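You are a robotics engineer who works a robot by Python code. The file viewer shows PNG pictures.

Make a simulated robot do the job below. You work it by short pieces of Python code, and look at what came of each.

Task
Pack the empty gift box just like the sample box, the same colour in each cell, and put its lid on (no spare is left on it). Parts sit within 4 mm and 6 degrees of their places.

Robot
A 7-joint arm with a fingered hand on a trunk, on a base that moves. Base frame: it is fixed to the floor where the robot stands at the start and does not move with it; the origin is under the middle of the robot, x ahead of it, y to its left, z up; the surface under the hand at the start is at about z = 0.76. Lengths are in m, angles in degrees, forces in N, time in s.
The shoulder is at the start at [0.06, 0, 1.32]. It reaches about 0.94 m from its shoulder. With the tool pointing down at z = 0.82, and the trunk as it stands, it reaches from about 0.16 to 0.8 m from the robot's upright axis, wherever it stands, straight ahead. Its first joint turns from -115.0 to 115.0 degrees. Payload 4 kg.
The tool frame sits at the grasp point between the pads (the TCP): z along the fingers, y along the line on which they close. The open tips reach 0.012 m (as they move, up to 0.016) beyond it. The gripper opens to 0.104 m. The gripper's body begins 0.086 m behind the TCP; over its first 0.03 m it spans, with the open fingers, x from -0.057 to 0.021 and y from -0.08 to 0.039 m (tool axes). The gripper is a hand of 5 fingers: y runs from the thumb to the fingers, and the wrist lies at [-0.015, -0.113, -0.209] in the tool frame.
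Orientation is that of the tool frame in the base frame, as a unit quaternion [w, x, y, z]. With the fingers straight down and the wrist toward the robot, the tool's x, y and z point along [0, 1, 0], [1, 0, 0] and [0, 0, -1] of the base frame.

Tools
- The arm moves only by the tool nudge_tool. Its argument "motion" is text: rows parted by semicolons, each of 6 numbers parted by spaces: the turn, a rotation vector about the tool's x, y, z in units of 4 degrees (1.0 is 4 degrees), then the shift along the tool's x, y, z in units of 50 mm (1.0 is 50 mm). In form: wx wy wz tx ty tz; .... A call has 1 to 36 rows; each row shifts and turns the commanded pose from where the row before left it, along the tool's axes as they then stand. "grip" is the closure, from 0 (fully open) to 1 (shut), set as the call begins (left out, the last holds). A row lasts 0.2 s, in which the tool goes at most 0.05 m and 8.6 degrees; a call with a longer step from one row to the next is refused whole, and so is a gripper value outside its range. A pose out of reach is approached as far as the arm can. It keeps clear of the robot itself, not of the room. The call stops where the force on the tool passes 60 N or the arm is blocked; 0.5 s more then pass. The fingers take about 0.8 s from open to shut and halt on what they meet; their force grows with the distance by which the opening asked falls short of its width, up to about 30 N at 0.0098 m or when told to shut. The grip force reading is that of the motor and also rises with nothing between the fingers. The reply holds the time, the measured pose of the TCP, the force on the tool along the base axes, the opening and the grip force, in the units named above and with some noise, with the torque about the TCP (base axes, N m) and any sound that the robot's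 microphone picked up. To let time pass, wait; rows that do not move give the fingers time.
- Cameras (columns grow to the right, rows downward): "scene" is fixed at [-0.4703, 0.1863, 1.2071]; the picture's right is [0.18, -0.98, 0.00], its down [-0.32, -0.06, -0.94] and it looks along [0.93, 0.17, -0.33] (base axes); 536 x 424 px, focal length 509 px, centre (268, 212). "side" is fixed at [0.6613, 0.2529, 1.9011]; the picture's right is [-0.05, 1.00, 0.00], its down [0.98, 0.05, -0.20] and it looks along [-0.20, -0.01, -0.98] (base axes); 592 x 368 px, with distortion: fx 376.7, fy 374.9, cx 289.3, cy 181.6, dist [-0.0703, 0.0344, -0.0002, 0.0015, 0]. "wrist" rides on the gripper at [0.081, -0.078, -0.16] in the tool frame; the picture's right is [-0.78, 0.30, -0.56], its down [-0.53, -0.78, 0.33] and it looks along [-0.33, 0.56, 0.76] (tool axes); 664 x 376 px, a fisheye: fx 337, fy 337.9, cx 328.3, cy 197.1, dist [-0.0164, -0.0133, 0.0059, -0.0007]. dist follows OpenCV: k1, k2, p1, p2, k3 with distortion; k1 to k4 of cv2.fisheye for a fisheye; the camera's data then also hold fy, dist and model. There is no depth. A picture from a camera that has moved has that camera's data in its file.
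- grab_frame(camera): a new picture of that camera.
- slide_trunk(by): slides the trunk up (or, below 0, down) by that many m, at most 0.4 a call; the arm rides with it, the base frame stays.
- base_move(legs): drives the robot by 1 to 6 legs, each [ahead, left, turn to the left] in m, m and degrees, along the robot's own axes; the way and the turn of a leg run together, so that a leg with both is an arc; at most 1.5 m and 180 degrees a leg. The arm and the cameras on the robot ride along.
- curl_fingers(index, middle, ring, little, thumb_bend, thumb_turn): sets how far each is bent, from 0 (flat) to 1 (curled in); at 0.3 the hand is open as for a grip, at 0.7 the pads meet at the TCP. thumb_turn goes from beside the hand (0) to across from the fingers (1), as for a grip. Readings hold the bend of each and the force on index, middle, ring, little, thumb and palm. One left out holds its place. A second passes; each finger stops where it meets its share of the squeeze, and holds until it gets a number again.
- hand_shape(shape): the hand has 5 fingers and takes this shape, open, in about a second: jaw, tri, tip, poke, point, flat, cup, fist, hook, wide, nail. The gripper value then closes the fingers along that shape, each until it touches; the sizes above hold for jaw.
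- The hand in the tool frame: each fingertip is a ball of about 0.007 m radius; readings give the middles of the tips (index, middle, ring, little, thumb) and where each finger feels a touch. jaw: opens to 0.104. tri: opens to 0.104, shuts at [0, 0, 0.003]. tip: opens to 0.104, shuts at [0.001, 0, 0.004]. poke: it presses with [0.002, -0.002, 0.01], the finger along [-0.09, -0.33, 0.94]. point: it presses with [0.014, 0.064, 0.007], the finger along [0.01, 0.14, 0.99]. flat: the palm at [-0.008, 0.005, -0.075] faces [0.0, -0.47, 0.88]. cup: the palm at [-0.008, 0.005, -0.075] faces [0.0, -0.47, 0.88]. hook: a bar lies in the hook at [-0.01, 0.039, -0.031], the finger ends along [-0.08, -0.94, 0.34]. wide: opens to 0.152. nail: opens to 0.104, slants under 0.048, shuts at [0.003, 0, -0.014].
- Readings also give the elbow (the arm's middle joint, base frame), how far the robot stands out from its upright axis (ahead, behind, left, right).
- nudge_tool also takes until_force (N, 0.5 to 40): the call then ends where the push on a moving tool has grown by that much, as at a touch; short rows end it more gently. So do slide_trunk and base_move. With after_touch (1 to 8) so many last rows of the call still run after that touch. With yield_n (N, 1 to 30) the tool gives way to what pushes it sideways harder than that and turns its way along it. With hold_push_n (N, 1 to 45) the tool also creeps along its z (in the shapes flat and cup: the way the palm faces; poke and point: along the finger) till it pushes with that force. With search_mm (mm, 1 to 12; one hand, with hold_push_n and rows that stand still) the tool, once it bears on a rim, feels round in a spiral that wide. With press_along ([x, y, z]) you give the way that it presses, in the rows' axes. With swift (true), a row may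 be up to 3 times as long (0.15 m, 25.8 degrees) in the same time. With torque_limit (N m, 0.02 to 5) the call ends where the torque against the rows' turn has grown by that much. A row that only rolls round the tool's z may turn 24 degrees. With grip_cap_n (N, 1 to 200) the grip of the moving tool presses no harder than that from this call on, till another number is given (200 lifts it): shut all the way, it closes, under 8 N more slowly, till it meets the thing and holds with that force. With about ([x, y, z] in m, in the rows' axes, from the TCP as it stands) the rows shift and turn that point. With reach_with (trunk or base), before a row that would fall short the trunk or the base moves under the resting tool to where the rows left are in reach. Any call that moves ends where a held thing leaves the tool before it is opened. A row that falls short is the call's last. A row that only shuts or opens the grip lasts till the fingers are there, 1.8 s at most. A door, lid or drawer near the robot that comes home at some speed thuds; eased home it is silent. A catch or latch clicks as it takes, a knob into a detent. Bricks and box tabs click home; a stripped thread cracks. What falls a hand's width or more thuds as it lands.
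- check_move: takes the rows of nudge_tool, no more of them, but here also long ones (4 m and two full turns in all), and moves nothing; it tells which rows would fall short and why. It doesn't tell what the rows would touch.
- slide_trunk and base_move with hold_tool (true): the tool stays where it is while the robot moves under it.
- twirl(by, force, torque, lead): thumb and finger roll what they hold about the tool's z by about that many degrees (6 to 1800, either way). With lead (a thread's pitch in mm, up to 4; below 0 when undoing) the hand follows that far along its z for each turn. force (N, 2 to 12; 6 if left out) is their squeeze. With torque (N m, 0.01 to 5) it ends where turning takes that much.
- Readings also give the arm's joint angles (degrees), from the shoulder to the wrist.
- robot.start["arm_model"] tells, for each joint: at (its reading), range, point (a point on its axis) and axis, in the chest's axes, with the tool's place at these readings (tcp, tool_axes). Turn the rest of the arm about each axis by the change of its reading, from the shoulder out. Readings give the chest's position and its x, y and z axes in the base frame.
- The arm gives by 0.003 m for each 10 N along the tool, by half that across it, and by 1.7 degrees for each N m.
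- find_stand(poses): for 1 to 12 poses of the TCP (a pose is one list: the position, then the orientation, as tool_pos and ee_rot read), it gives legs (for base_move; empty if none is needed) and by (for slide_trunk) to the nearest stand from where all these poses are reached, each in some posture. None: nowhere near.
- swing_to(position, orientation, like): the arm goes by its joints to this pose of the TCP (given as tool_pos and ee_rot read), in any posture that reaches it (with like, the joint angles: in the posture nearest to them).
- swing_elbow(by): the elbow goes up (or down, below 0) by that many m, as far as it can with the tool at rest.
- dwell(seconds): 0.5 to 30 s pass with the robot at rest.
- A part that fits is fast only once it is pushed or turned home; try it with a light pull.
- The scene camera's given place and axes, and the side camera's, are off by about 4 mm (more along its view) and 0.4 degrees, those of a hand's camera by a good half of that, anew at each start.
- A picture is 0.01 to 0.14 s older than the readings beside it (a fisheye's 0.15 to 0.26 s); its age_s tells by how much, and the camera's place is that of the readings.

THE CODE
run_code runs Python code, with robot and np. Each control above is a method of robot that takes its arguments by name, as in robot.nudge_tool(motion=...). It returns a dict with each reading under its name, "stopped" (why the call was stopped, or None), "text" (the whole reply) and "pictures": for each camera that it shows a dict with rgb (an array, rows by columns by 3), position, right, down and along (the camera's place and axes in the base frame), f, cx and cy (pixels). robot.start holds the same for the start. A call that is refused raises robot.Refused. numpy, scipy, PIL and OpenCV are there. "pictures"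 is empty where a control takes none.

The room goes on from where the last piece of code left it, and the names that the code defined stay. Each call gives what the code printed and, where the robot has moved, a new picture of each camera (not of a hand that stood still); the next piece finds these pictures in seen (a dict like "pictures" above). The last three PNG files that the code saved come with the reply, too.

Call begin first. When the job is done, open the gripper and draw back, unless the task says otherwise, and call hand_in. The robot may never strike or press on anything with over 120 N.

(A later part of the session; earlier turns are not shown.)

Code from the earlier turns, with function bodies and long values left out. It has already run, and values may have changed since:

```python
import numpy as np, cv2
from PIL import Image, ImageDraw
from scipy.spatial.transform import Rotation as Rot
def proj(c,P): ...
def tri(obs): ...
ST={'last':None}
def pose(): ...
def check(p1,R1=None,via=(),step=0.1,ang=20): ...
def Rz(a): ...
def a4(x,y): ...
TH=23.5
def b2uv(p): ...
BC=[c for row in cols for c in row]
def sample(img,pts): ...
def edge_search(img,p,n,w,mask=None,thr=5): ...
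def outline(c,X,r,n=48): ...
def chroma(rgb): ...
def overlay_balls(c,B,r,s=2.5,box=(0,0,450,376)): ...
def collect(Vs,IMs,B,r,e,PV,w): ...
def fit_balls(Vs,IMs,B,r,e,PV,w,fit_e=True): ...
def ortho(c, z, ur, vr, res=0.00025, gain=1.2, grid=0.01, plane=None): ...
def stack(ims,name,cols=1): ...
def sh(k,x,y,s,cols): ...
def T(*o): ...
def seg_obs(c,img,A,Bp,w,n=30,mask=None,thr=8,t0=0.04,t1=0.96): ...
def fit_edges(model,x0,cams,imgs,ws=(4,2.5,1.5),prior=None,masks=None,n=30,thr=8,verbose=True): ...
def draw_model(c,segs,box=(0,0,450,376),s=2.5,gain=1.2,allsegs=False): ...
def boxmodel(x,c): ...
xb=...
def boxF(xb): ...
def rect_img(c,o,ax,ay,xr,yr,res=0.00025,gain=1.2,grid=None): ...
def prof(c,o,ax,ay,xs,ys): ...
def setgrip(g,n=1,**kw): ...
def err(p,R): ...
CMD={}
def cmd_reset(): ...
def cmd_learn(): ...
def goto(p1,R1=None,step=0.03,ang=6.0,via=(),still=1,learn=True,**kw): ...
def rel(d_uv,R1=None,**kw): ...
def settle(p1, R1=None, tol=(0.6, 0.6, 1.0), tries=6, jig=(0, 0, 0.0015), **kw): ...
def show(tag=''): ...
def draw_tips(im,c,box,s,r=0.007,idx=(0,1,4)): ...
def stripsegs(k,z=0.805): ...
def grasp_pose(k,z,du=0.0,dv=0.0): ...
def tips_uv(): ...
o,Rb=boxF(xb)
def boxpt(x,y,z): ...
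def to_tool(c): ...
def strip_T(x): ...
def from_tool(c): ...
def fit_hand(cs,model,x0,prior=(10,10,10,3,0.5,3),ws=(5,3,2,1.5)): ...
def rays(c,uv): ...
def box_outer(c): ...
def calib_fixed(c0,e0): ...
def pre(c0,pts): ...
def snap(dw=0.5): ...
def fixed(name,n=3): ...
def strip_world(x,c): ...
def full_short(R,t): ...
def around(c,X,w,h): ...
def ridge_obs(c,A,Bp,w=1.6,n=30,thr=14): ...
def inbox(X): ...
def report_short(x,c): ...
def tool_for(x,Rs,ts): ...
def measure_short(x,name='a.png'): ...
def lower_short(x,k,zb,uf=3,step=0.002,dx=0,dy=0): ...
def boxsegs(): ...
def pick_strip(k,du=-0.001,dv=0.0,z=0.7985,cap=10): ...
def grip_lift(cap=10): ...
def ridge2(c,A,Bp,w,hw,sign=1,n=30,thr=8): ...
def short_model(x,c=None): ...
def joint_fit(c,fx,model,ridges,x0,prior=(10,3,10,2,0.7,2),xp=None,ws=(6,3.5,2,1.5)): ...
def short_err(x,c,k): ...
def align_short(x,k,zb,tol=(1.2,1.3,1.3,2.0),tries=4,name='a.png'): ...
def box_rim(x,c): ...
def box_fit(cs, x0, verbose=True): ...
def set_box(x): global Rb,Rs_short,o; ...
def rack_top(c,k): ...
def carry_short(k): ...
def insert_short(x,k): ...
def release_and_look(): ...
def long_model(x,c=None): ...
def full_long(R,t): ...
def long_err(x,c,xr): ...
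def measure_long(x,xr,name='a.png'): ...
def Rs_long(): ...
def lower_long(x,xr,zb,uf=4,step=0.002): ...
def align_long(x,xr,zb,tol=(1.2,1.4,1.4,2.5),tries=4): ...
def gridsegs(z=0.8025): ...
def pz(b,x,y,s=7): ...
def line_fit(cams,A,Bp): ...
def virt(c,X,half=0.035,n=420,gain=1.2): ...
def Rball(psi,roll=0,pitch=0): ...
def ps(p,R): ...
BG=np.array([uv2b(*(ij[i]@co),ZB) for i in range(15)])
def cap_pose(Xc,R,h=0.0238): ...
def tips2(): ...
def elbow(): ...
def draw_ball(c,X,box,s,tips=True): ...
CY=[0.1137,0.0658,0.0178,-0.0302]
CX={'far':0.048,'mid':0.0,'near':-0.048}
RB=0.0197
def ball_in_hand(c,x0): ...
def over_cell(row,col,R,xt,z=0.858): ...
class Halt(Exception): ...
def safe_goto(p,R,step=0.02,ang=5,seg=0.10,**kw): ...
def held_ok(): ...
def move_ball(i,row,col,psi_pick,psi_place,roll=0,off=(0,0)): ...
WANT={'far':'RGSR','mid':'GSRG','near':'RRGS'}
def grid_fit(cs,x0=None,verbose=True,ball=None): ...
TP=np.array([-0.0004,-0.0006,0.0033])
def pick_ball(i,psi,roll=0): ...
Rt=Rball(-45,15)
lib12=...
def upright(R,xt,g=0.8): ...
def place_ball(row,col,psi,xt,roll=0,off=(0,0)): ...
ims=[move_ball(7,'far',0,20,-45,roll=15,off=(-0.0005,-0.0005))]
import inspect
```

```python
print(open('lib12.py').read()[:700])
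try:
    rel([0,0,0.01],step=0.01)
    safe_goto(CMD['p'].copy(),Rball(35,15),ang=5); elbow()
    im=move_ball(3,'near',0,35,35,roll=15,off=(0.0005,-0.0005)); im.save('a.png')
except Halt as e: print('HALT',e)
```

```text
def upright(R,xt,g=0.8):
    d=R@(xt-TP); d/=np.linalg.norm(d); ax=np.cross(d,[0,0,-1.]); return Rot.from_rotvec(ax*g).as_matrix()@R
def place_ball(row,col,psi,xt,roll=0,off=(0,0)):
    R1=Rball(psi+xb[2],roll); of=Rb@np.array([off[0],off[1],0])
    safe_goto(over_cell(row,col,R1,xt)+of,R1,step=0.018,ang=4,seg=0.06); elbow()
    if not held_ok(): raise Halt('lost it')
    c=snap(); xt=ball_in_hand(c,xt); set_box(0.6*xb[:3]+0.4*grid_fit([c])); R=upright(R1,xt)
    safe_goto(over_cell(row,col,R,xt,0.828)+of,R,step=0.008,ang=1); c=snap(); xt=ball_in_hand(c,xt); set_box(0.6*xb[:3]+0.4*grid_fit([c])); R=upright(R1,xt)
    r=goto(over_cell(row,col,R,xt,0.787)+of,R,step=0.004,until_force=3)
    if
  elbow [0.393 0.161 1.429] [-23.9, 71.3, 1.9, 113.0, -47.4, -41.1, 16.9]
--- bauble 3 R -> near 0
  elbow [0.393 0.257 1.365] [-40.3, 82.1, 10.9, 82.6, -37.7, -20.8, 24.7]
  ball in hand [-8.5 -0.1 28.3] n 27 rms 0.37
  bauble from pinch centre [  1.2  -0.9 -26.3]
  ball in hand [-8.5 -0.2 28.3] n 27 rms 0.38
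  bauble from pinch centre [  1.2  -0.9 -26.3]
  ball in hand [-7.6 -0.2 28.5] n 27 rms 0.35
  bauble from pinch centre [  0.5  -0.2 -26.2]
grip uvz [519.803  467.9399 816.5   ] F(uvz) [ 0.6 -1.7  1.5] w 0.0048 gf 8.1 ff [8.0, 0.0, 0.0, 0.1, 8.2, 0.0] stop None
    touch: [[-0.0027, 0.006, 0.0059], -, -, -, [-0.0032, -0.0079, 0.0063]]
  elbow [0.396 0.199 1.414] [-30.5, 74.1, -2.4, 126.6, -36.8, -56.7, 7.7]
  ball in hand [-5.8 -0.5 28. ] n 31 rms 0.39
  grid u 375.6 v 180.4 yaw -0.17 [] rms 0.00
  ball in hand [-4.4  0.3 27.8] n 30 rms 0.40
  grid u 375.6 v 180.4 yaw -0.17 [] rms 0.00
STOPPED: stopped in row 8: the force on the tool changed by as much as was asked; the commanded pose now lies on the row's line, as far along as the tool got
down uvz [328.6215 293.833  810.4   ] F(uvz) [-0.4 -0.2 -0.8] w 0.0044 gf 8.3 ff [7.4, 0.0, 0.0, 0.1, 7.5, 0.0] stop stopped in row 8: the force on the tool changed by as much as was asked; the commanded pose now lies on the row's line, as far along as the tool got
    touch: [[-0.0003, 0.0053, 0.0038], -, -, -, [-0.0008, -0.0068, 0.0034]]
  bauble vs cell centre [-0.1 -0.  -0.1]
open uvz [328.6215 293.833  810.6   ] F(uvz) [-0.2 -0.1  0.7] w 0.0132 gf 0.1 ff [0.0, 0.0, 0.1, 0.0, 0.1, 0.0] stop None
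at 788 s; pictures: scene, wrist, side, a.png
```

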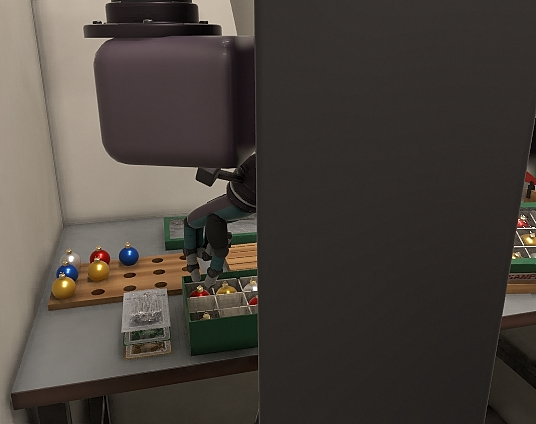

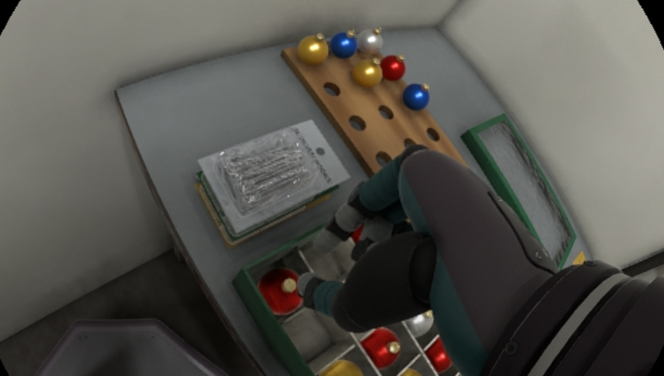

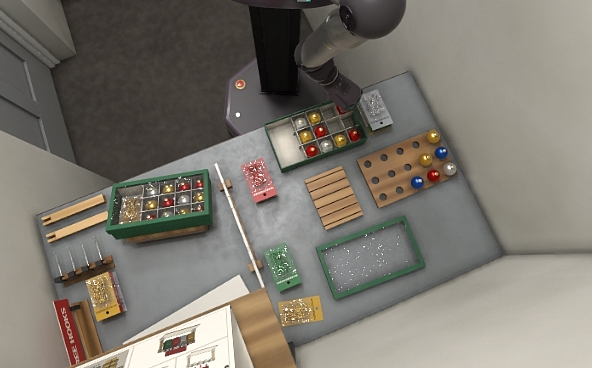

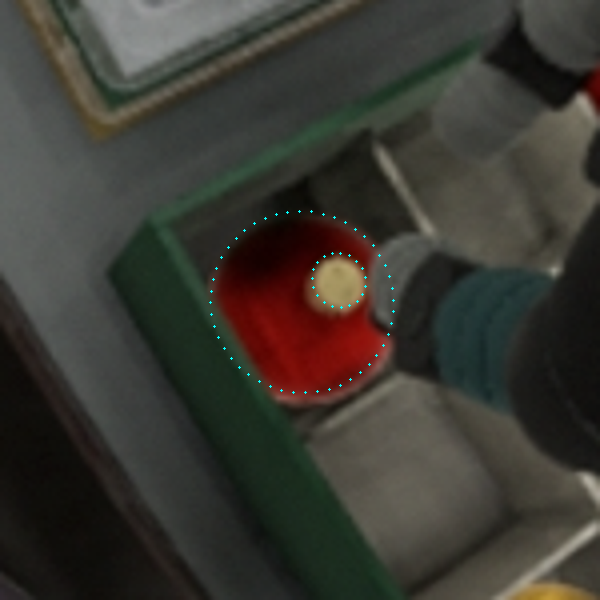

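```python
try:
    im=move_ball(8,'mid',0,35,10,roll=0); im.save('a.png')
except Halt as e: print('HALT',e)
```

```text
--- bauble 8 G -> mid 0
  elbow [0.368 0.322 1.366] [-51.6, 82.3, 1.3, 74.3, -13.1, -13.8, 6.7]
  ball in hand [-1.9 -1.1 27.5] n 32 rms 0.30
  bauble from pinch centre [  0.4  -1.5 -24.3]
  ball in hand [-0.1 -0.7 28.3] n 34 rms 0.33
  bauble from pinch centre [ -0.3   0.3 -25. ]
grip uvz [576.5538 470.3069 815.5   ] F(uvz) [-0.1  0.9  0.9] w 0.0037 gf 7.4 ff [9.0, 0.0, 0.0, 0.0, 8.5, 0.0] stop None
    touch: [[0.0007, 0.0054, 0.0055], -, -, -, [-0.001, -0.0062, 0.0036]]
  elbow [0.332 0.347 1.43 ] [-58.7, 70.9, -7.3, 126.5, 10.0, -51.7, 16.2]
  ball in hand [ 0.4 -1.9 28.2] n 37 rms 0.35
  grid u 376.6 v 180.9 yaw -0.19 [24, 12] rms 0.10
  ball in hand [ 0.2 -2.4 27.7] n 36 rms 0.40
  grid u 376.1 v 180.6 yaw -0.20 [8] rms 0.11
STOPPED: stopped in row 7: the force on the tool changed by as much as was asked; the commanded pose now lies on the row's line, as far along as the tool got
down uvz [377.1385 296.0726 811.4   ] F(uvz) [ 0.   0.8 -0.2] w 0.0033 gf 7.9 ff [7.8, 0.0, 0.0, 0.1, 7.5, 0.1] stop stopped in row 7: the force on the tool changed by as much as was asked; the commanded pose now lies on the row's line, as far along as the tool got
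    touch: [[0.0005, 0.0048, 0.005], -, -, -, [0.0001, -0.006, 0.0034]]
  bauble vs cell centre [-0.1  1.5  1.2]
open uvz [377.1385 296.0726 811.5   ] F(uvz) [-0.2  0.1 -0.1] w 0.0138 gf 0.0 ff [0.0, 0.0, 0.0, 0.0, 0.0, 0.1] stop None
at 823 s; pictures: scene, wrist, side, a.png
```

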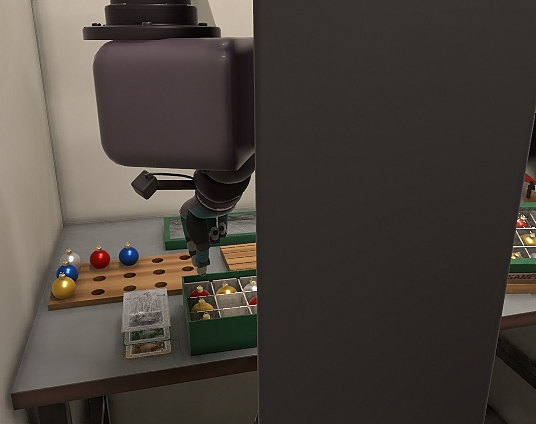

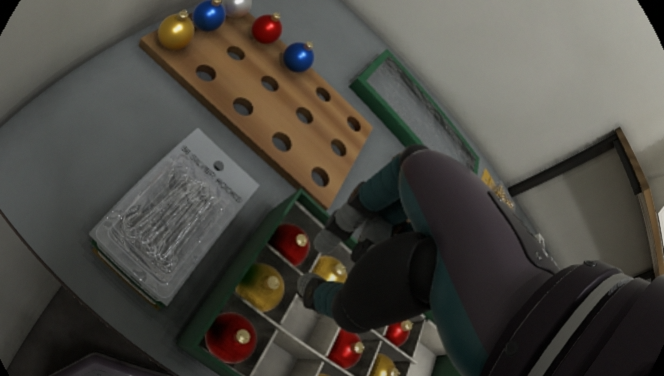

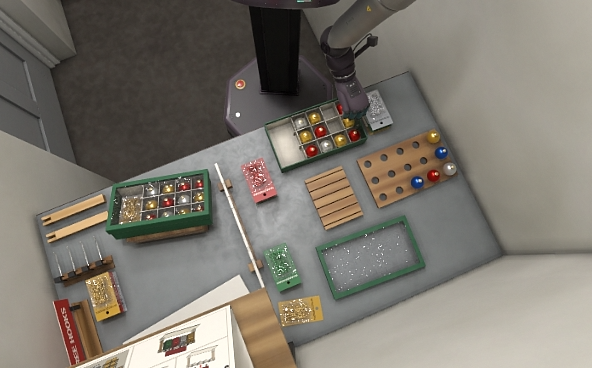

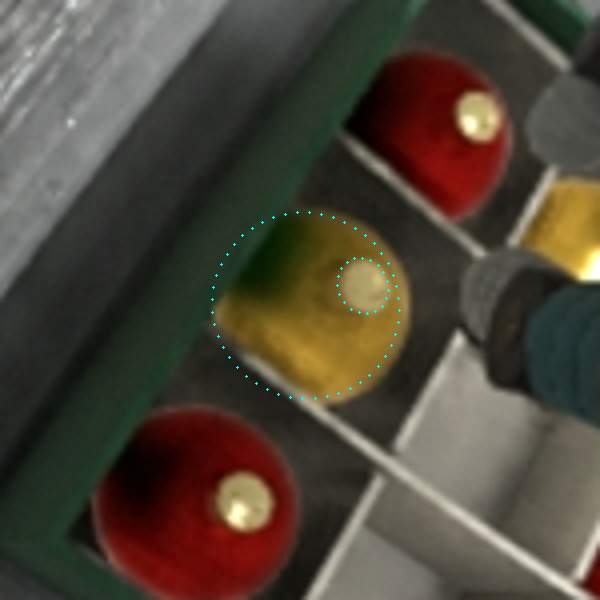

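```python
try:
    im=move_ball(13,'near',1,35,60,roll=0); im.save('a.png')
except Halt as e: print('HALT',e)
```

```text
--- bauble 13 R -> near 1
  elbow [0.384 0.288 1.338] [-45.1, 86.6, 8.2, 61.2, -17.9, -4.1, 2.7]
  ball in hand [-3.3 -1.3 28.2] n 32 rms 0.43
  bauble from pinch centre [  1.1  -2.7 -24.9]
  ball in hand [-0.9 -0.9 28.5] n 32 rms 0.41
  bauble from pinch centre [  0.   -0.5 -25.2]
grip uvz [629.7798 471.5895 816.9   ] F(uvz) [-0.3 -0.1  1. ] w 0.0065 gf 7.6 ff [7.0, 0.1, 0.0, 0.0, 8.3, 0.0] stop None
    touch: [[-0.0007, 0.0059, 0.0026], -, -, -, [-0.0009, -0.0056, 0.0047]]
  elbow [0.39  0.151 1.428] [-22.5, 70.9, -2.3, 127.1, -47.5, -49.2, -19.5]
  ball in hand [-0.8  0.5 28.9] n 33 rms 0.57
  grid u 376.1 v 181.1 yaw -0.13 [17] rms 0.21
  ball in hand [-1.3  1.  29.4] n 33 rms 0.47
  grid u 376.1 v 180.8 yaw -0.16 [] rms 0.00
down uvz [327.1291 247.2658 811.3   ] F(uvz) [-0.9  1.5  1.7] w 0.0057 gf 7.7 ff [8.1, 0.0, 0.0, 0.1, 7.8, 0.1] stop None
    touch: [[-0.0001, 0.0058, 0.0047], -, -, -, [-0.0002, -0.004, 0.0044]]
  bauble vs cell centre [-0.8 -0.2 -0.5]
open uvz [327.0892 247.1741 810.8   ] F(uvz) [ 0.4 -0.6 -0.5] w 0.0144 gf 0.1 ff [0.0, 0.1, 0.1, 0.0, 0.1, 0.0] stop None
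at 860 s; pictures: scene, wrist, side, a.png
```

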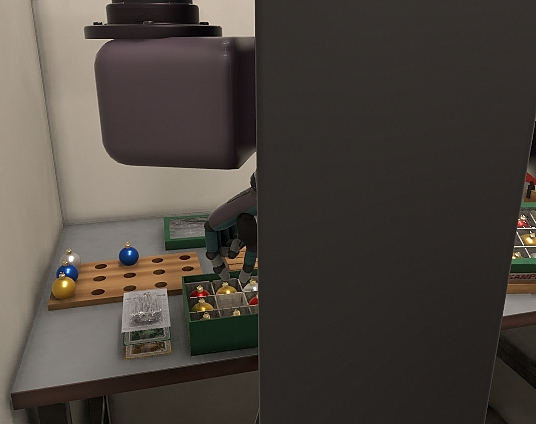

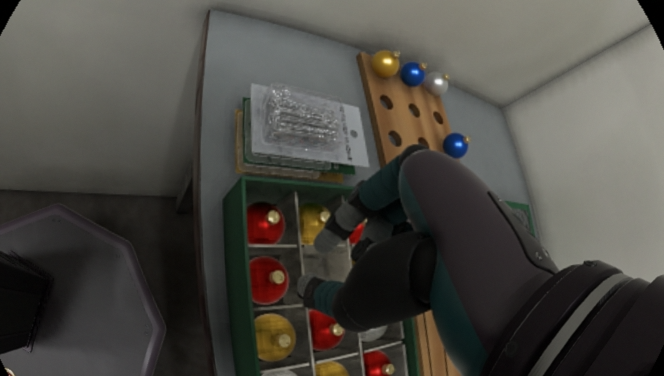

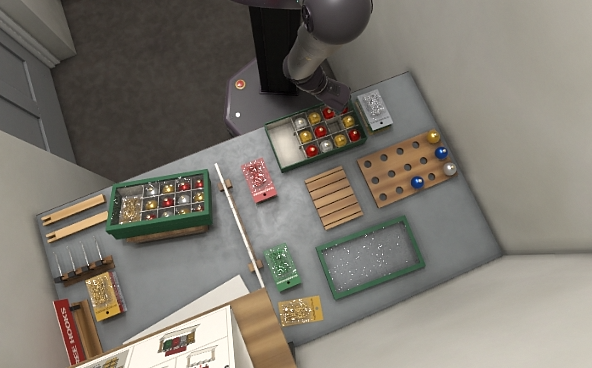

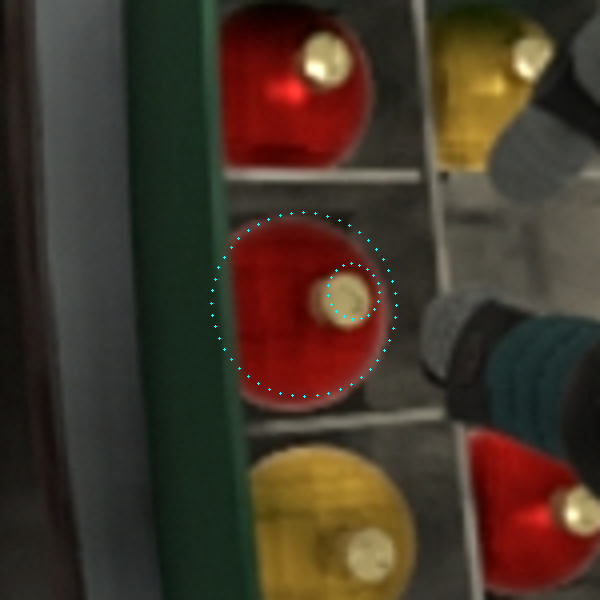

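```python
pts={'cam':([0.083,-0.078,-0.164],0.032),'wrist':([-0.015,-0.113,-0.209],0.055),'knuckle':([0.012,0.035,-0.075],0.014),'index':([0.008,0.035,-0.035],0.011),'palm':([0.0,-0.02,-0.11],0.03),'palm2':([0.0,0.02,-0.1],0.025),'thumb':([0.005,-0.04,-0.06],0.02)}
for psi in (15,20,25,30,35,40,50):
  for roll in (0,10,20):
    R=Rball(psi,roll); p=cap_pose(BG[14],R,0.0252)
    print(psi,roll,{k:round(b2uv(p+R@np.array(v[0]))[1]+v[1],3) for k,v in pts.items()}, check(p,R,via=[(cap_pose(BG[14],R,0.08),R)],step=0.05,ang=10)[:110])
```

```text
15 0 {'cam': np.float64(0.622), 'wrist': np.float64(0.541), 'knuckle': np.float64(0.564), 'index': np.float64(0.557), 'palm': np.float64(0.554), 'palm2': np.float64(0.56), 'thumb': np.float64(0.544)} every row is in reach
fingertips at the last pose, as now bent (base frame): [[0.375, 0.748, 0.812], [0.368, 0
15 10 {'cam': np.float64(0.592), 'wrist': np.float64(0.505), 'knuckle': np.float64(0.551), 'index': np.float64(0.551), 'palm': np.float64(0.535), 'palm2': np.float64(0.542), 'thumb': np.float64(0.533)} every row is in reach
fingertips at the last pose, as now bent (base frame): [[0.375, 0.748, 0.813], [0.373, 0
15 20 {'cam': np.float64(0.561), 'wrist': np.float64(0.472), 'knuckle': np.float64(0.538), 'index': np.float64(0.544), 'palm': np.float64(0.517), 'palm2': np.float64(0.526), 'thumb': np.float64(0.523)} every row is in reach
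fingertips at the last pose, as now bent (base frame): [[0.375, 0.748, 0.813], [0.378, 0
20 0 {'cam': np.float64(0.613), 'wrist': np.float64(0.532), 'knuckle': np.float64(0.567), 'index': np.float64(0.56), 'palm': np.float64(0.553), 'palm2': np.float64(0.561), 'thumb': np.float64(0.541)} every row is in reach
fingertips at the last pose, as now bent (base frame): [[0.374, 0.749, 0.812], [0.368, 0
20 10 {'cam': np.float64(0.584), 'wrist': np.float64(0.497), 'knuckle': np.float64(0.554), 'index': np.float64(0.554), 'palm': np.float64(0.534), 'palm2': np.float64(0.545), 'thumb': np.float64(0.53)} every row is in reach
fingertips at the last pose, as now bent (base frame): [[0.374, 0.749, 0.812], [0.374, 0
20 20 {'cam': np.float64(0.554), 'wrist': np.float64(0.464), 'knuckle': np.float64(0.541), 'index': np.float64(0.547), 'palm': np.float64(0.516), 'palm2': np.float64(0.528), 'thumb': np.float64(0.52)} every row is in reach
fingertips at the last pose, as now bent (base frame): [[0.374, 0.749, 0.813], [0.38, 0.
25 0 {'cam': np.float64(0.604), 'wrist': np.float64(0.523), 'knuckle': np.float64(0.569), 'index': np.float64(0.563), 'palm': np.float64(0.551), 'palm2': np.float64(0.563), 'thumb': np.float64(0.537)} every row is in reach
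fingertips at the last pose, as now bent (base frame): [[0.373, 0.749, 0.812], [0.369, 0
25 10 {'cam': np.float64(0.576), 'wrist': np.float64(0.49), 'knuckle': np.float64(0.557), 'index': np.float64(0.557), 'palm': np.float64(0.533), 'palm2': np.float64(0.547), 'thumb': np.float64(0.527)} every row is in reach
fingertips at the last pose, as now bent (base frame): [[0.374, 0.749, 0.813], [0.376, 0
25 20 {'cam': np.float64(0.547), 'wrist': np.float64(0.458), 'knuckle': np.float64(0.544), 'index': np.float64(0.55), 'palm': np.float64(0.516), 'palm2': np.float64(0.531), 'thumb': np.float64(0.517)} every row is in reach
fingertips at the last pose, as now bent (base frame): [[0.373, 0.75, 0.813], [0.382, 0.
30 0 {'cam': np.float64(0.595), 'wrist': np.float64(0.515), 'knuckle': np.float64(0.572), 'index': np.float64(0.565), 'palm': np.float64(0.55), 'palm2': np.float64(0.565), 'thumb': np.float64(0.534)} every row is in reach
fingertips at the last pose, as now bent (base frame): [[0.372, 0.75, 0.812], [0.37, 0.7
30 10 {'cam': np.float64(0.568), 'wrist': np.float64(0.483), 'knuckle': np.float64(0.56), 'index': np.float64(0.559), 'palm': np.float64(0.533), 'palm2': np.float64(0.549), 'thumb': np.float64(0.524)} every row is in reach
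fingertips at the last pose, as now bent (base frame): [[0.372, 0.75, 0.813], [0.377, 0.
30 20 {'cam': np.float64(0.541), 'wrist': np.float64(0.453), 'knuckle': np.float64(0.548), 'index': np.float64(0.553), 'palm': np.float64(0.516), 'palm2': np.float64(0.534), 'thumb': np.float64(0.515)} every row is in reach
fingertips at the last pose, as now bent (base frame): [[0.372, 0.75, 0.813], [0.383, 0.
35 0 {'cam': np.float64(0.585), 'wrist': np.float64(0.508), 'knuckle': np.float64(0.574), 'index': np.float64(0.567), 'palm': np.float64(0.548), 'palm2': np.float64(0.566), 'thumb': np.float64(0.531)} every row is in reach
fingertips at the last pose, as now bent (base frame): [[0.372, 0.75, 0.812], [0.371, 0.
35 10 {'cam': np.float64(0.56), 'wrist': np.float64(0.478), 'knuckle': np.float64(0.562), 'index': np.float64(0.562), 'palm': np.float64(0.532), 'palm2': np.float64(0.551), 'thumb': np.float64(0.522)} every row is in reach
fingertips at the last pose, as now bent (base frame): [[0.371, 0.751, 0.813], [0.378, 0
35 20 {'cam': np.float64(0.534), 'wrist': np.float64(0.449), 'knuckle': np.float64(0.551), 'index': np.float64(0.556), 'palm': np.float64(0.516), 'palm2': np.float64(0.537), 'thumb': np.float64(0.513)} every row is in reach
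fingertips at the last pose, as now bent (base frame): [[0.371, 0.751, 0.813], [0.385, 0
40 0 {'cam': np.float64(0.575), 'wrist': np.float64(0.501), 'knuckle': np.float64(0.575), 'index': np.float64(0.569), 'palm': np.float64(0.547), 'palm2': np.float64(0.568), 'thumb': np.float64(0.528)} every row is in reach
fingertips at the last pose, as now bent (base frame): [[0.37, 0.751, 0.812], [0.371, 0.
40 10 {'cam': np.float64(0.552), 'wrist': np.float64(0.472), 'knuckle': np.float64(0.565), 'index': np.float64(0.564), 'palm': np.float64(0.532), 'palm2': np.float64(0.554), 'thumb': np.float64(0.519)} every row is in reach
fingertips at the last pose, as now bent (base frame): [[0.37, 0.751, 0.812], [0.379, 0.
40 20 {'cam': np.float64(0.527), 'wrist': np.float64(0.446), 'knuckle': np.float64(0.554), 'index': np.float64(0.559), 'palm': np.float64(0.517), 'palm2': np.float64(0.54), 'thumb': np.float64(0.511)} every row is in reach
fingertips at the last pose, as now bent (base frame): [[0.37, 0.751, 0.813], [0.386, 0.
50 0 {'cam': np.float64(0.555), 'wrist': np.float64(0.489), 'knuckle': np.float64(0.578), 'index': np.float64(0.573), 'palm': np.float64(0.544), 'palm2': np.float64(0.57), 'thumb': np.float64(0.522)} every row is in reach
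fingertips at the last pose, as now bent (base frame): [[0.367, 0.752, 0.812], [0.372, 0
50 10 {'cam': np.float64(0.536), 'wrist': np.float64(0.465), 'knuckle': np.float64(0.569), 'index': np.float64(0.568), 'palm': np.float64(0.532), 'palm2': np.float64(0.559), 'thumb': np.float64(0.515)} every row is in reach
fingertips at the last pose, as now bent (base frame): [[0.367, 0.752, 0.812], [0.38, 0.
50 20 {'cam': np.float64(0.515), 'wrist': np.float64(0.442), 'knuckle': np.float64(0.561), 'index': np.float64(0.564), 'palm': np.float64(0.519), 'palm2': np.float64(0.547), 'thumb': np.float64(0.508)} every row is in reach
fingertips at the last pose, as now bent (base frame): [[0.367, 0.752, 0.813], [0.388, 0
at 860 s; pictures: scene, wrist, side
```

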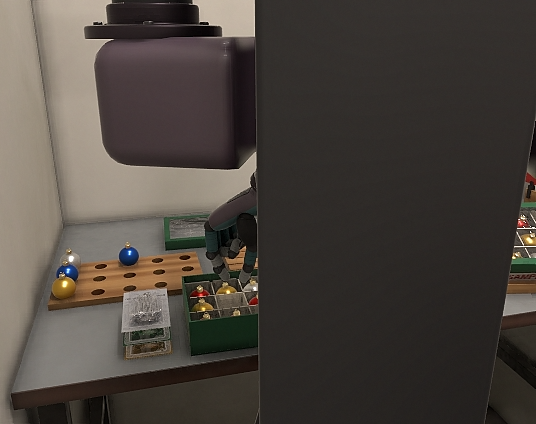

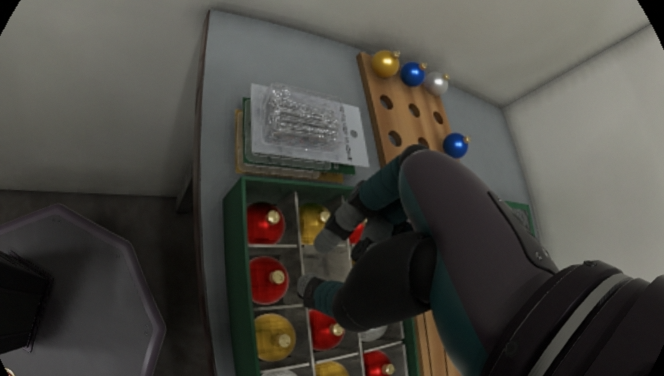

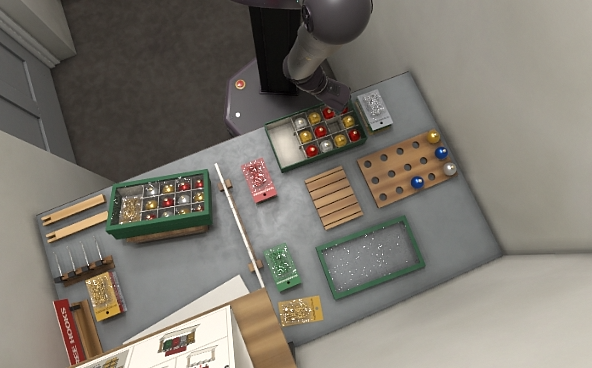

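```python
tips=np.array(ST['last']['fingertips']); print(tips)
R=Rball(27,20); print(b2uv((R@tips.T).T+cap_pose(BG[14],R,0.0252)) if False else np.array([b2uv(R@t+cap_pose(BG[14],R,0.0252)) for t in tips]).round(4))
try:
    xt=pick_ball(14,27,20); print(xt)
    c=snap(); xt=ball_in_hand(c,xt)
except Halt as e: print('HALT',e)
```

```text
[[ 0.001   0.0142  0.0037]
 [-0.0083 -0.0037 -0.0472]
 [-0.0251 -0.0073 -0.0565]
 [-0.0357 -0.0073 -0.0619]
 [-0.0002 -0.0143  0.003 ]]
[[0.6409 0.537  0.8125]
 [0.6368 0.5056 0.8572]
 [0.6422 0.4871 0.8601]
 [0.6476 0.4765 0.8616]
 [0.6161 0.5229 0.8128]]
  elbow [0.405 0.209 1.27 ] [-31.8, 97.6, 37.3, 51.4, -40.9, 4.3, 13.7]
  ball in hand [-10.6  -2.   26.2] n 26 rms 0.26
  bauble from pinch centre [ -0.4  -2.1 -25. ]
  ball in hand [-9.6 -1.3 26.4] n 25 rms 0.23
  bauble from pinch centre [ -0.4  -1.  -24.9]
  ball in hand [-9.3 -0.5 26.2] n 26 rms 0.37
  bauble from pinch centre [  0.2  -0.4 -24.5]
grip uvz [628.6568 527.6903 816.2   ] F(uvz) [-0.2 -0.8  1.8] w 0.0076 gf 7.9 ff [7.2, 0.0, 0.0, 0.1, 8.3, 0.0] stop None
    touch: [[-0.0024, 0.0076, 0.006], -, -, -, [-0.004, -0.0084, 0.0053]]
[-0.009  -0.0006  0.027 ]
  ball in hand [-9.3 -0.5 26.8] n 28 rms 0.21
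at 882 s; pictures: scene, wrist, side
```

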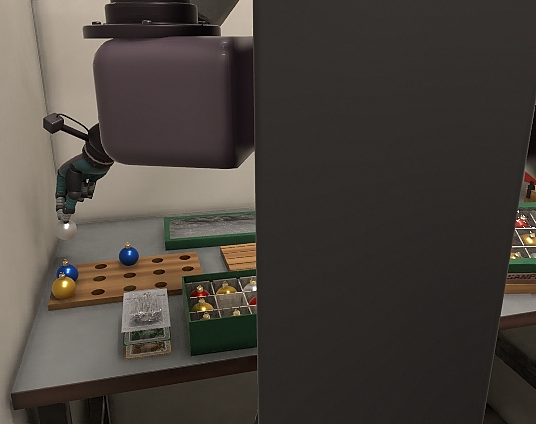

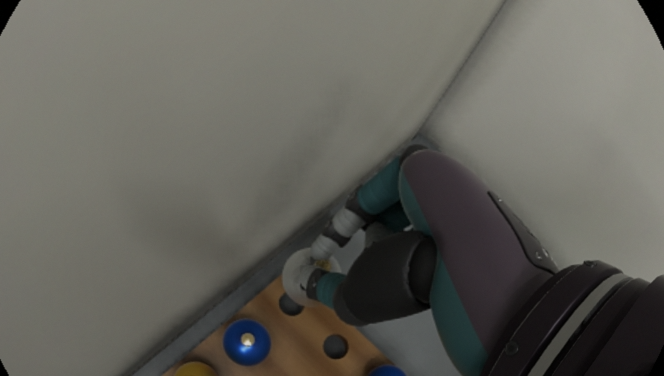

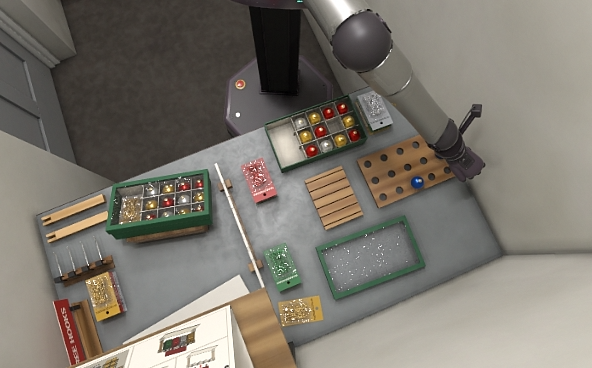

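```python
try:
    assert WANT['mid'][1]==BC[14]
    c,c2,Xc=place_ball('mid',1,27,xt,roll=20); draw_ball(c2,Xc,around(c2,Xc,150,150),4,False).save('a.png')
except Halt as e: print('HALT',e)
```

```text
STOPPED: stopped in row 3: the held thing left the tool; the commanded pose is now the measured one
HALT stopped: stopped in row 3: the held thing left the tool; the commanded pose is now the measured one
at 885 s; pictures: scene, wrist, side
```

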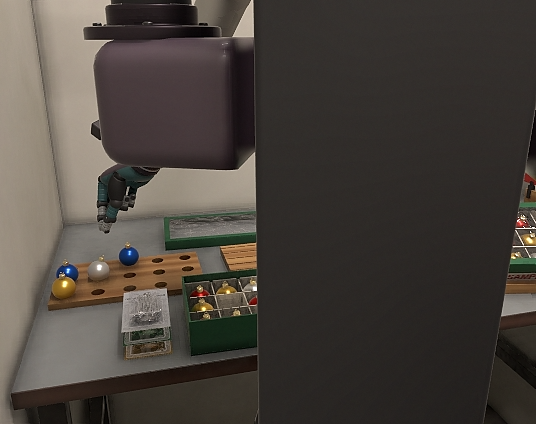

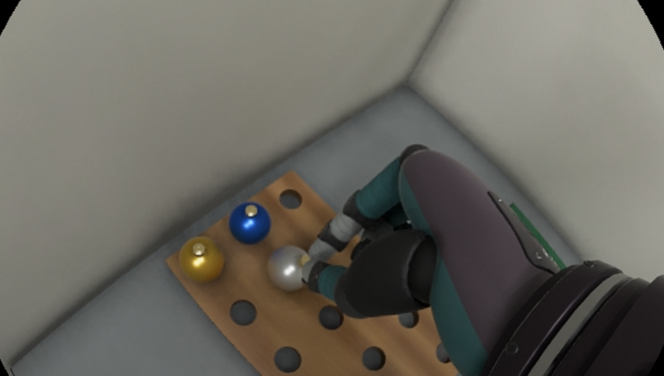

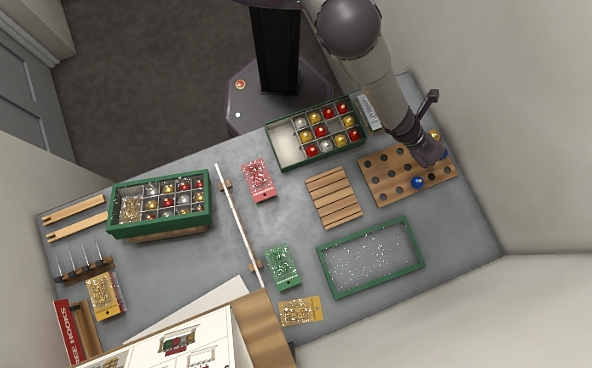

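```python
print(ST['last']['text']); show()
setgrip(0.8,3)
c=snap(); Cc2=fixed('scene')
X=BG[8]
a=draw_ball(c,X,around(c,X,120,120),5,False)
b=draw_ball(Cc2,X,around(Cc2,X,60,60),10,False)
stack([a,b],'a.png',2)
```

```text
time: 884.9
tool_pos: [0.333, 0.6314, 0.886]
ee_rot: [-0.165, 0.332, 0.927, 0.058]
wrist_force: [-0.1, -0.1, 0.0]
torque: [-0.01, -0.01, -0.03]
gripper_width: 0.0
gripper_force: 2.8
shape: tip
bend: [0.69, 0.93, 0.96, 0.96, 0.7, 1.0]
finger forces: [0.0, 0.1, 0.0, 0.1, 0.1, 0.1]
fingertips: [[0.0008, 0.0082, 0.0041], [-0.0077, -0.0035, -0.0483], [-0.025, -0.0073, -0.0561], [-0.0359, -0.0089, -0.0624], [0.0003, -0.0065, 0.003]]
joint angles: [-27.1, 78.3, 22.4, 84.5, -36.5, -13.7, 20.0]
elbow: [0.2982, 0.3224, 1.3861]
joints allow a turn about the tool's z of: [150.0, -10.0]
trunk travel left (down, up): [-0.895, 0.095]
robot x, y, heading: [-0.0695, 0.1662, 0.2]
stands out: [0.482, 0.276, 0.489, 0.276]
chest position: [-0.065, 0.1711, 1.3148]
chest axes: [[1.0, 0.0, -0.0016], [0.0, 1.0, -0.0019], [0.0016, 0.0019, 1.0]]
stopped in row 3: the held thing left the tool; the commanded pose is now the measured one
 uvz [557.1512 446.2483 886.    ] F(uvz) [-0.1 -0.1  0. ] w 0.0 gf 2.8 ff [0.0, 0.1, 0.0, 0.1, 0.1, 0.1] stop stopped in row 3: the held thing left the tool; the commanded pose is now the measured one
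    stopped in row 3: the held thing left the tool; the commanded pose is now the measured one
at 887 s; pictures: scene, wrist, side, a.png
```

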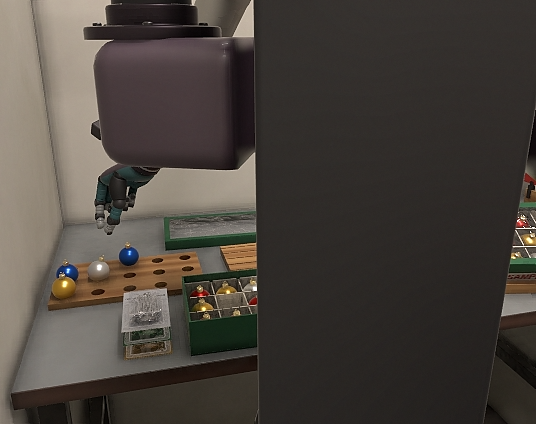

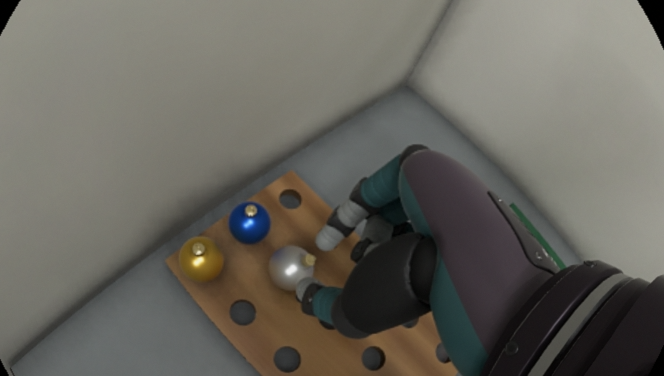

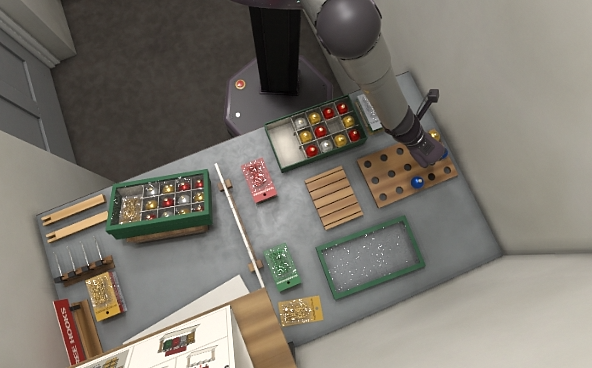

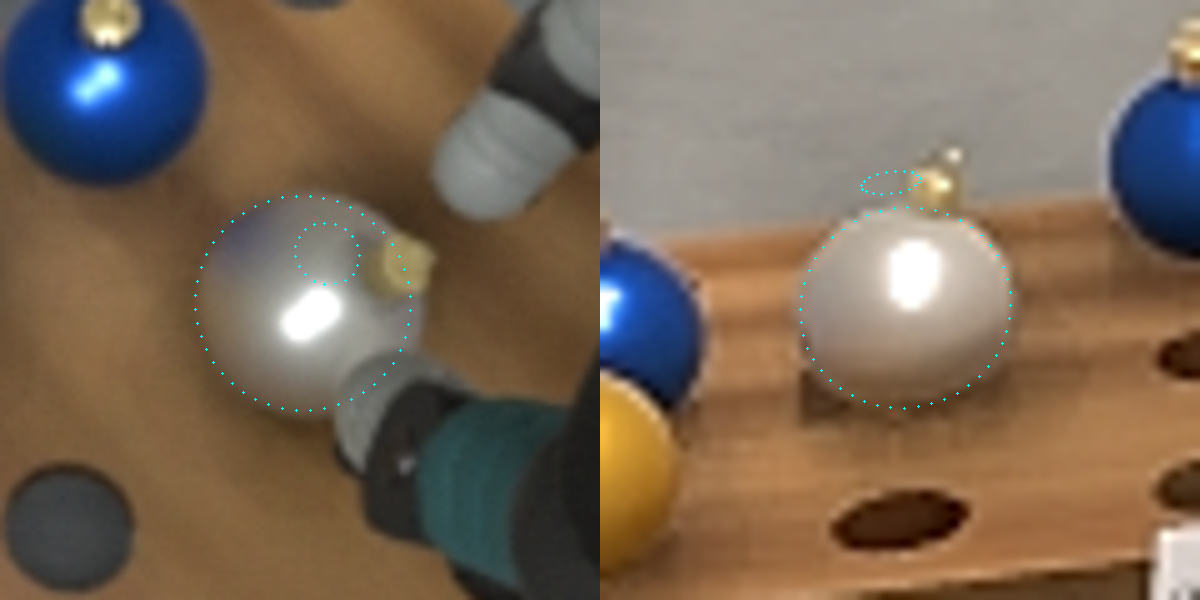

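```python
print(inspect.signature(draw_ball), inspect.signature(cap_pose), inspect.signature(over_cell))
VB=[c]
for (psi,roll,d) in [(35,0,(-0.03,-0.02,0.055)),(60,15,(0.0,-0.06,0.06))]:
    R=Rball(psi,roll); safe_goto(BG[8]+Rz(TH)@np.array(d)+[0,0,0.02],R,ang=4); elbow(); VB.append(snap())
ims=[draw_ball(k,BG[8],around(k,BG[8],100,100),6,False) for k in VB]
print([around(k,BG[8],100,100) for k in VB], around(Cc2,BG[8],60,60))
stack(ims,'a.png',3)
```

```text
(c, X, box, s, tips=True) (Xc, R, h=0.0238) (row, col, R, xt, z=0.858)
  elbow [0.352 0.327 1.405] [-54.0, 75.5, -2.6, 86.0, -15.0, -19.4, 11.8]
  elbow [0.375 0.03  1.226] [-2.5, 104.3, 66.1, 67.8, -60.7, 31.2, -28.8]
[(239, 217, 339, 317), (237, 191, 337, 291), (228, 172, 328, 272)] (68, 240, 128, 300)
at 892 s; pictures: scene, wrist, side, a.png
```

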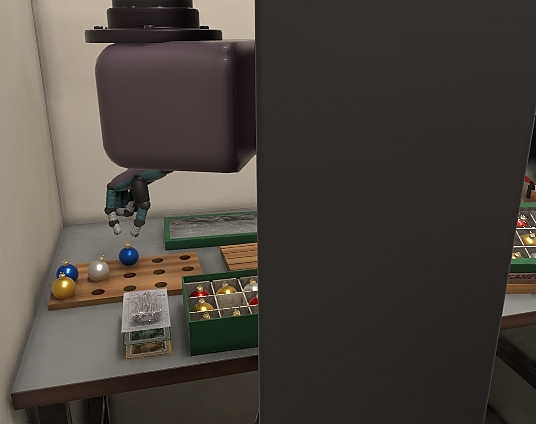

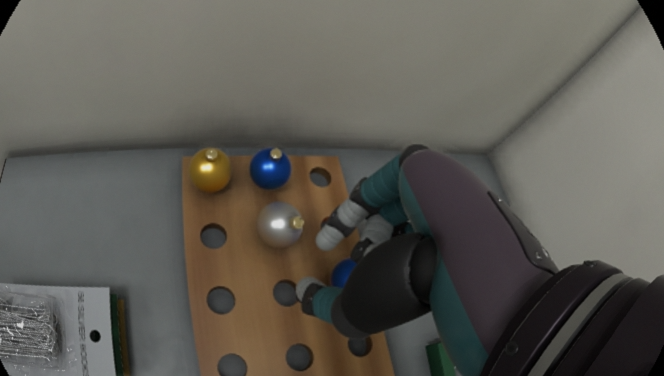

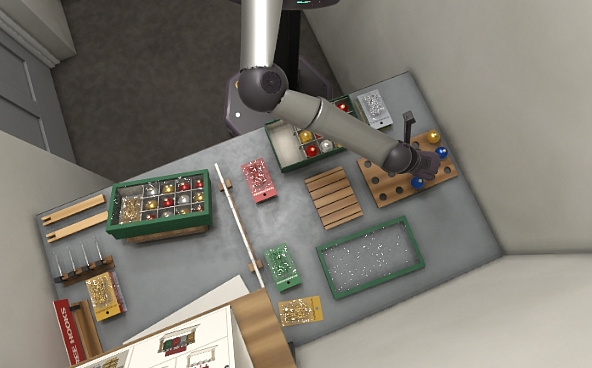

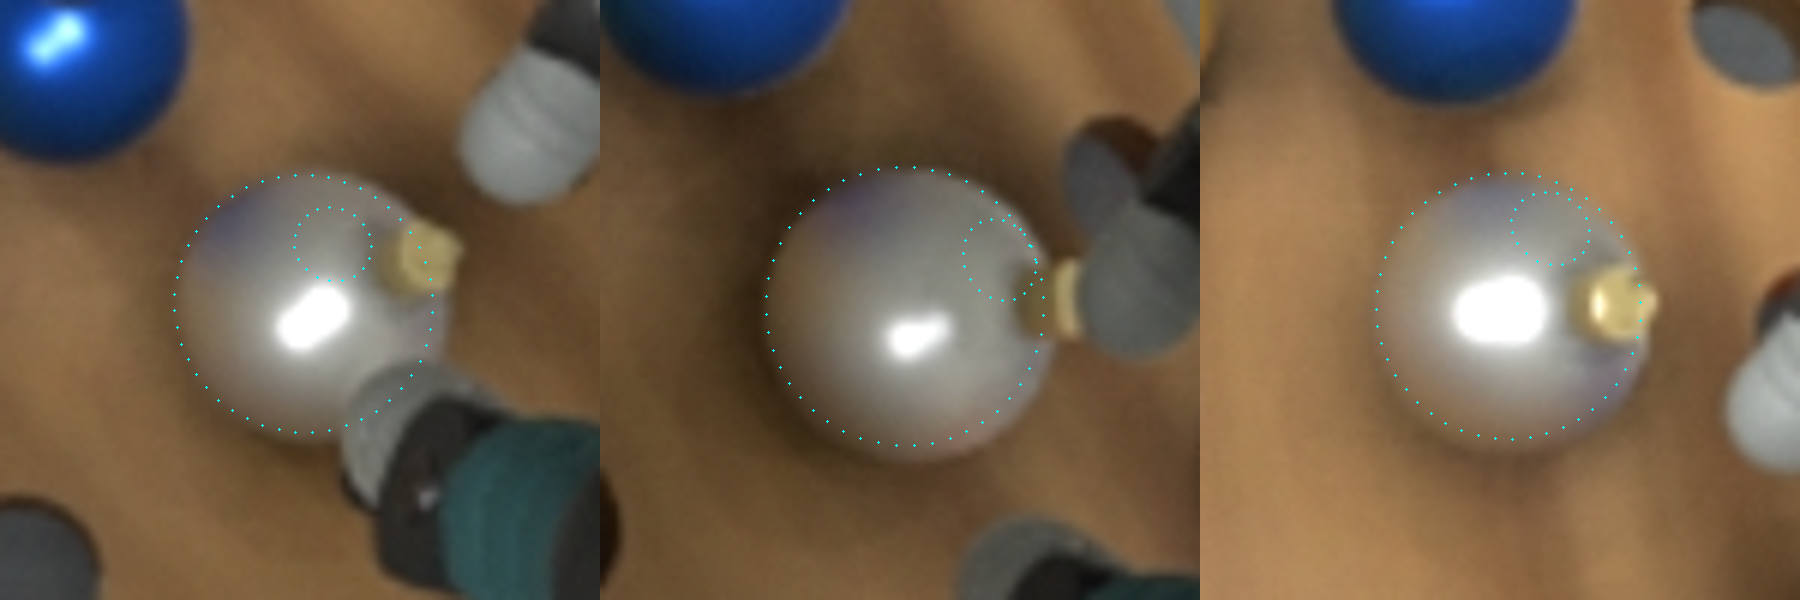

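```python
bx=[around(k,BG[8],100,100) for k in VB]
P=lambda i,x,y:(VB[i],bx[i][0]+x/6-.5,bx[i][1]+y/6-.5)
PS=lambda x,y:(Cc2,68+x/10-.5,240+y/10-.5)
Xc_,e1=tri([P(0,313,307),P(1,312,314),P(2,315,312),PS(306,308)])
Xt_,e2=tri([P(0,427,255),P(1,485,298),P(2,422,305),PS(340,174)])
d=Xt_-Xc_; print(b2uv(Xc_),b2uv(BG[8]),e1,e2,b2uv(d)*1000,np.linalg.norm(d),np.degrees(np.arccos(d[2]/np.linalg.norm(d))))
def draw_ball2(c,X,dv,box,s):
    im=Image.fromarray(np.clip(c['rgb']*1.2,0,255).astype(np.uint8)).crop(box); im=im.resize((int(im.width*s),int(im.height*s)),Image.BICUBIC); dr=ImageDraw.Draw(im)
    p,_=outline(c,X,RB,48); a=np.cross(dv,[1,0,0]); a/=np.linalg.norm(a); b=np.cross(dv,a); t=np.linspace(0,2*np.pi,24,endpoint=False)[:,None]
    q=proj(c,X+dv*0.0262+0.0052*(np.cos(t)*a+np.sin(t)*b))
    for k in np.r_[p,q]: x,y=(k[0]-box[0]+.5)*s,(k[1]-box[1]+.5)*s; dr.ellipse([x-1,y-1,x+1,y+1],fill=(0,255,255))
    return im
dv=d/np.linalg.norm(d)
stack([draw_ball2(k,Xc_,dv,b,4.5) for k,b in zip(VB,bx)]+[draw_ball2(Cc2,Xc_,dv,(68,240,128,300),7.5)],'a.png',4)
```

```text
[0.5746 0.4703 0.7867] [0.5737 0.4711 0.7872] [0.44, 0.73, 0.13, 0.52] [0.37, 1.42, 1.5, 0.69] [ 9.3284 -8.2301 23.1909] 0.02631678307900405 28.20983166531776
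at 892 s; pictures: a.png
```

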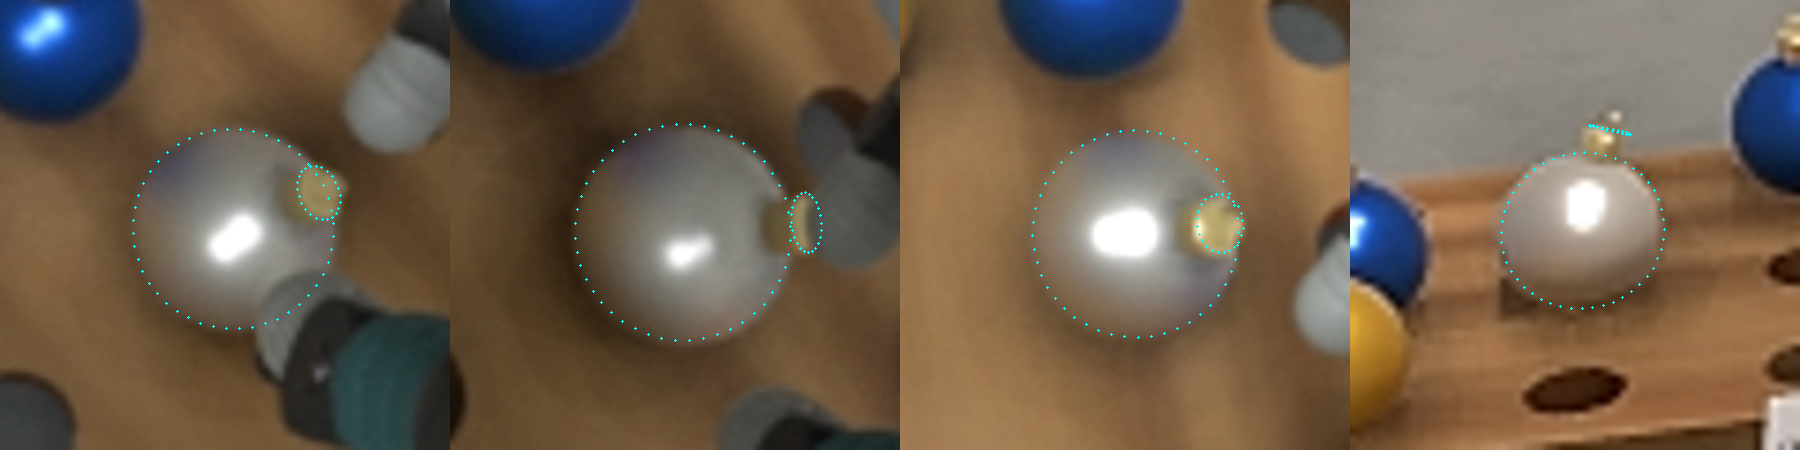

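```python
def Raxis(dv,psi):
    z=-dv; y=Rz(TH+psi)@np.array([1,0,0.]); y-=z*(y@z); y/=np.linalg.norm(y); return np.c_[np.cross(y,z),y,z]
for psi in (20,30,40,48):
    R=Raxis(dv,psi); pp=lambda h:Xc_+dv*h-R@TP
    print(psi,check(pp(0.0252),R,via=[(pp(0.06),R)],step=0.03,ang=8)[:200].split('\n')[0], {k:round(float(b2uv(pp(0.0252)+R@np.array(v[0]))[1]+v[1]),3) for k,v in pts.items()})
```

```text
20 every row is in reach {'cam': 0.48, 'wrist': 0.391, 'knuckle': 0.478, 'index': 0.484, 'palm': 0.449, 'palm2': 0.464, 'thumb': 0.451}
30 every row is in reach {'cam': 0.464, 'wrist': 0.378, 'knuckle': 0.481, 'index': 0.488, 'palm': 0.447, 'palm2': 0.467, 'thumb': 0.445}
40 every row is in reach {'cam': 0.447, 'wrist': 0.366, 'knuckle': 0.484, 'index': 0.491, 'palm': 0.444, 'palm2': 0.469, 'thumb': 0.44}
48 every row is in reach {'cam': 0.434, 'wrist': 0.359, 'knuckle': 0.486, 'index': 0.493, 'palm': 0.443, 'palm2': 0.471, 'thumb': 0.437}
at 892 s; pictures: scene, wrist, side
```

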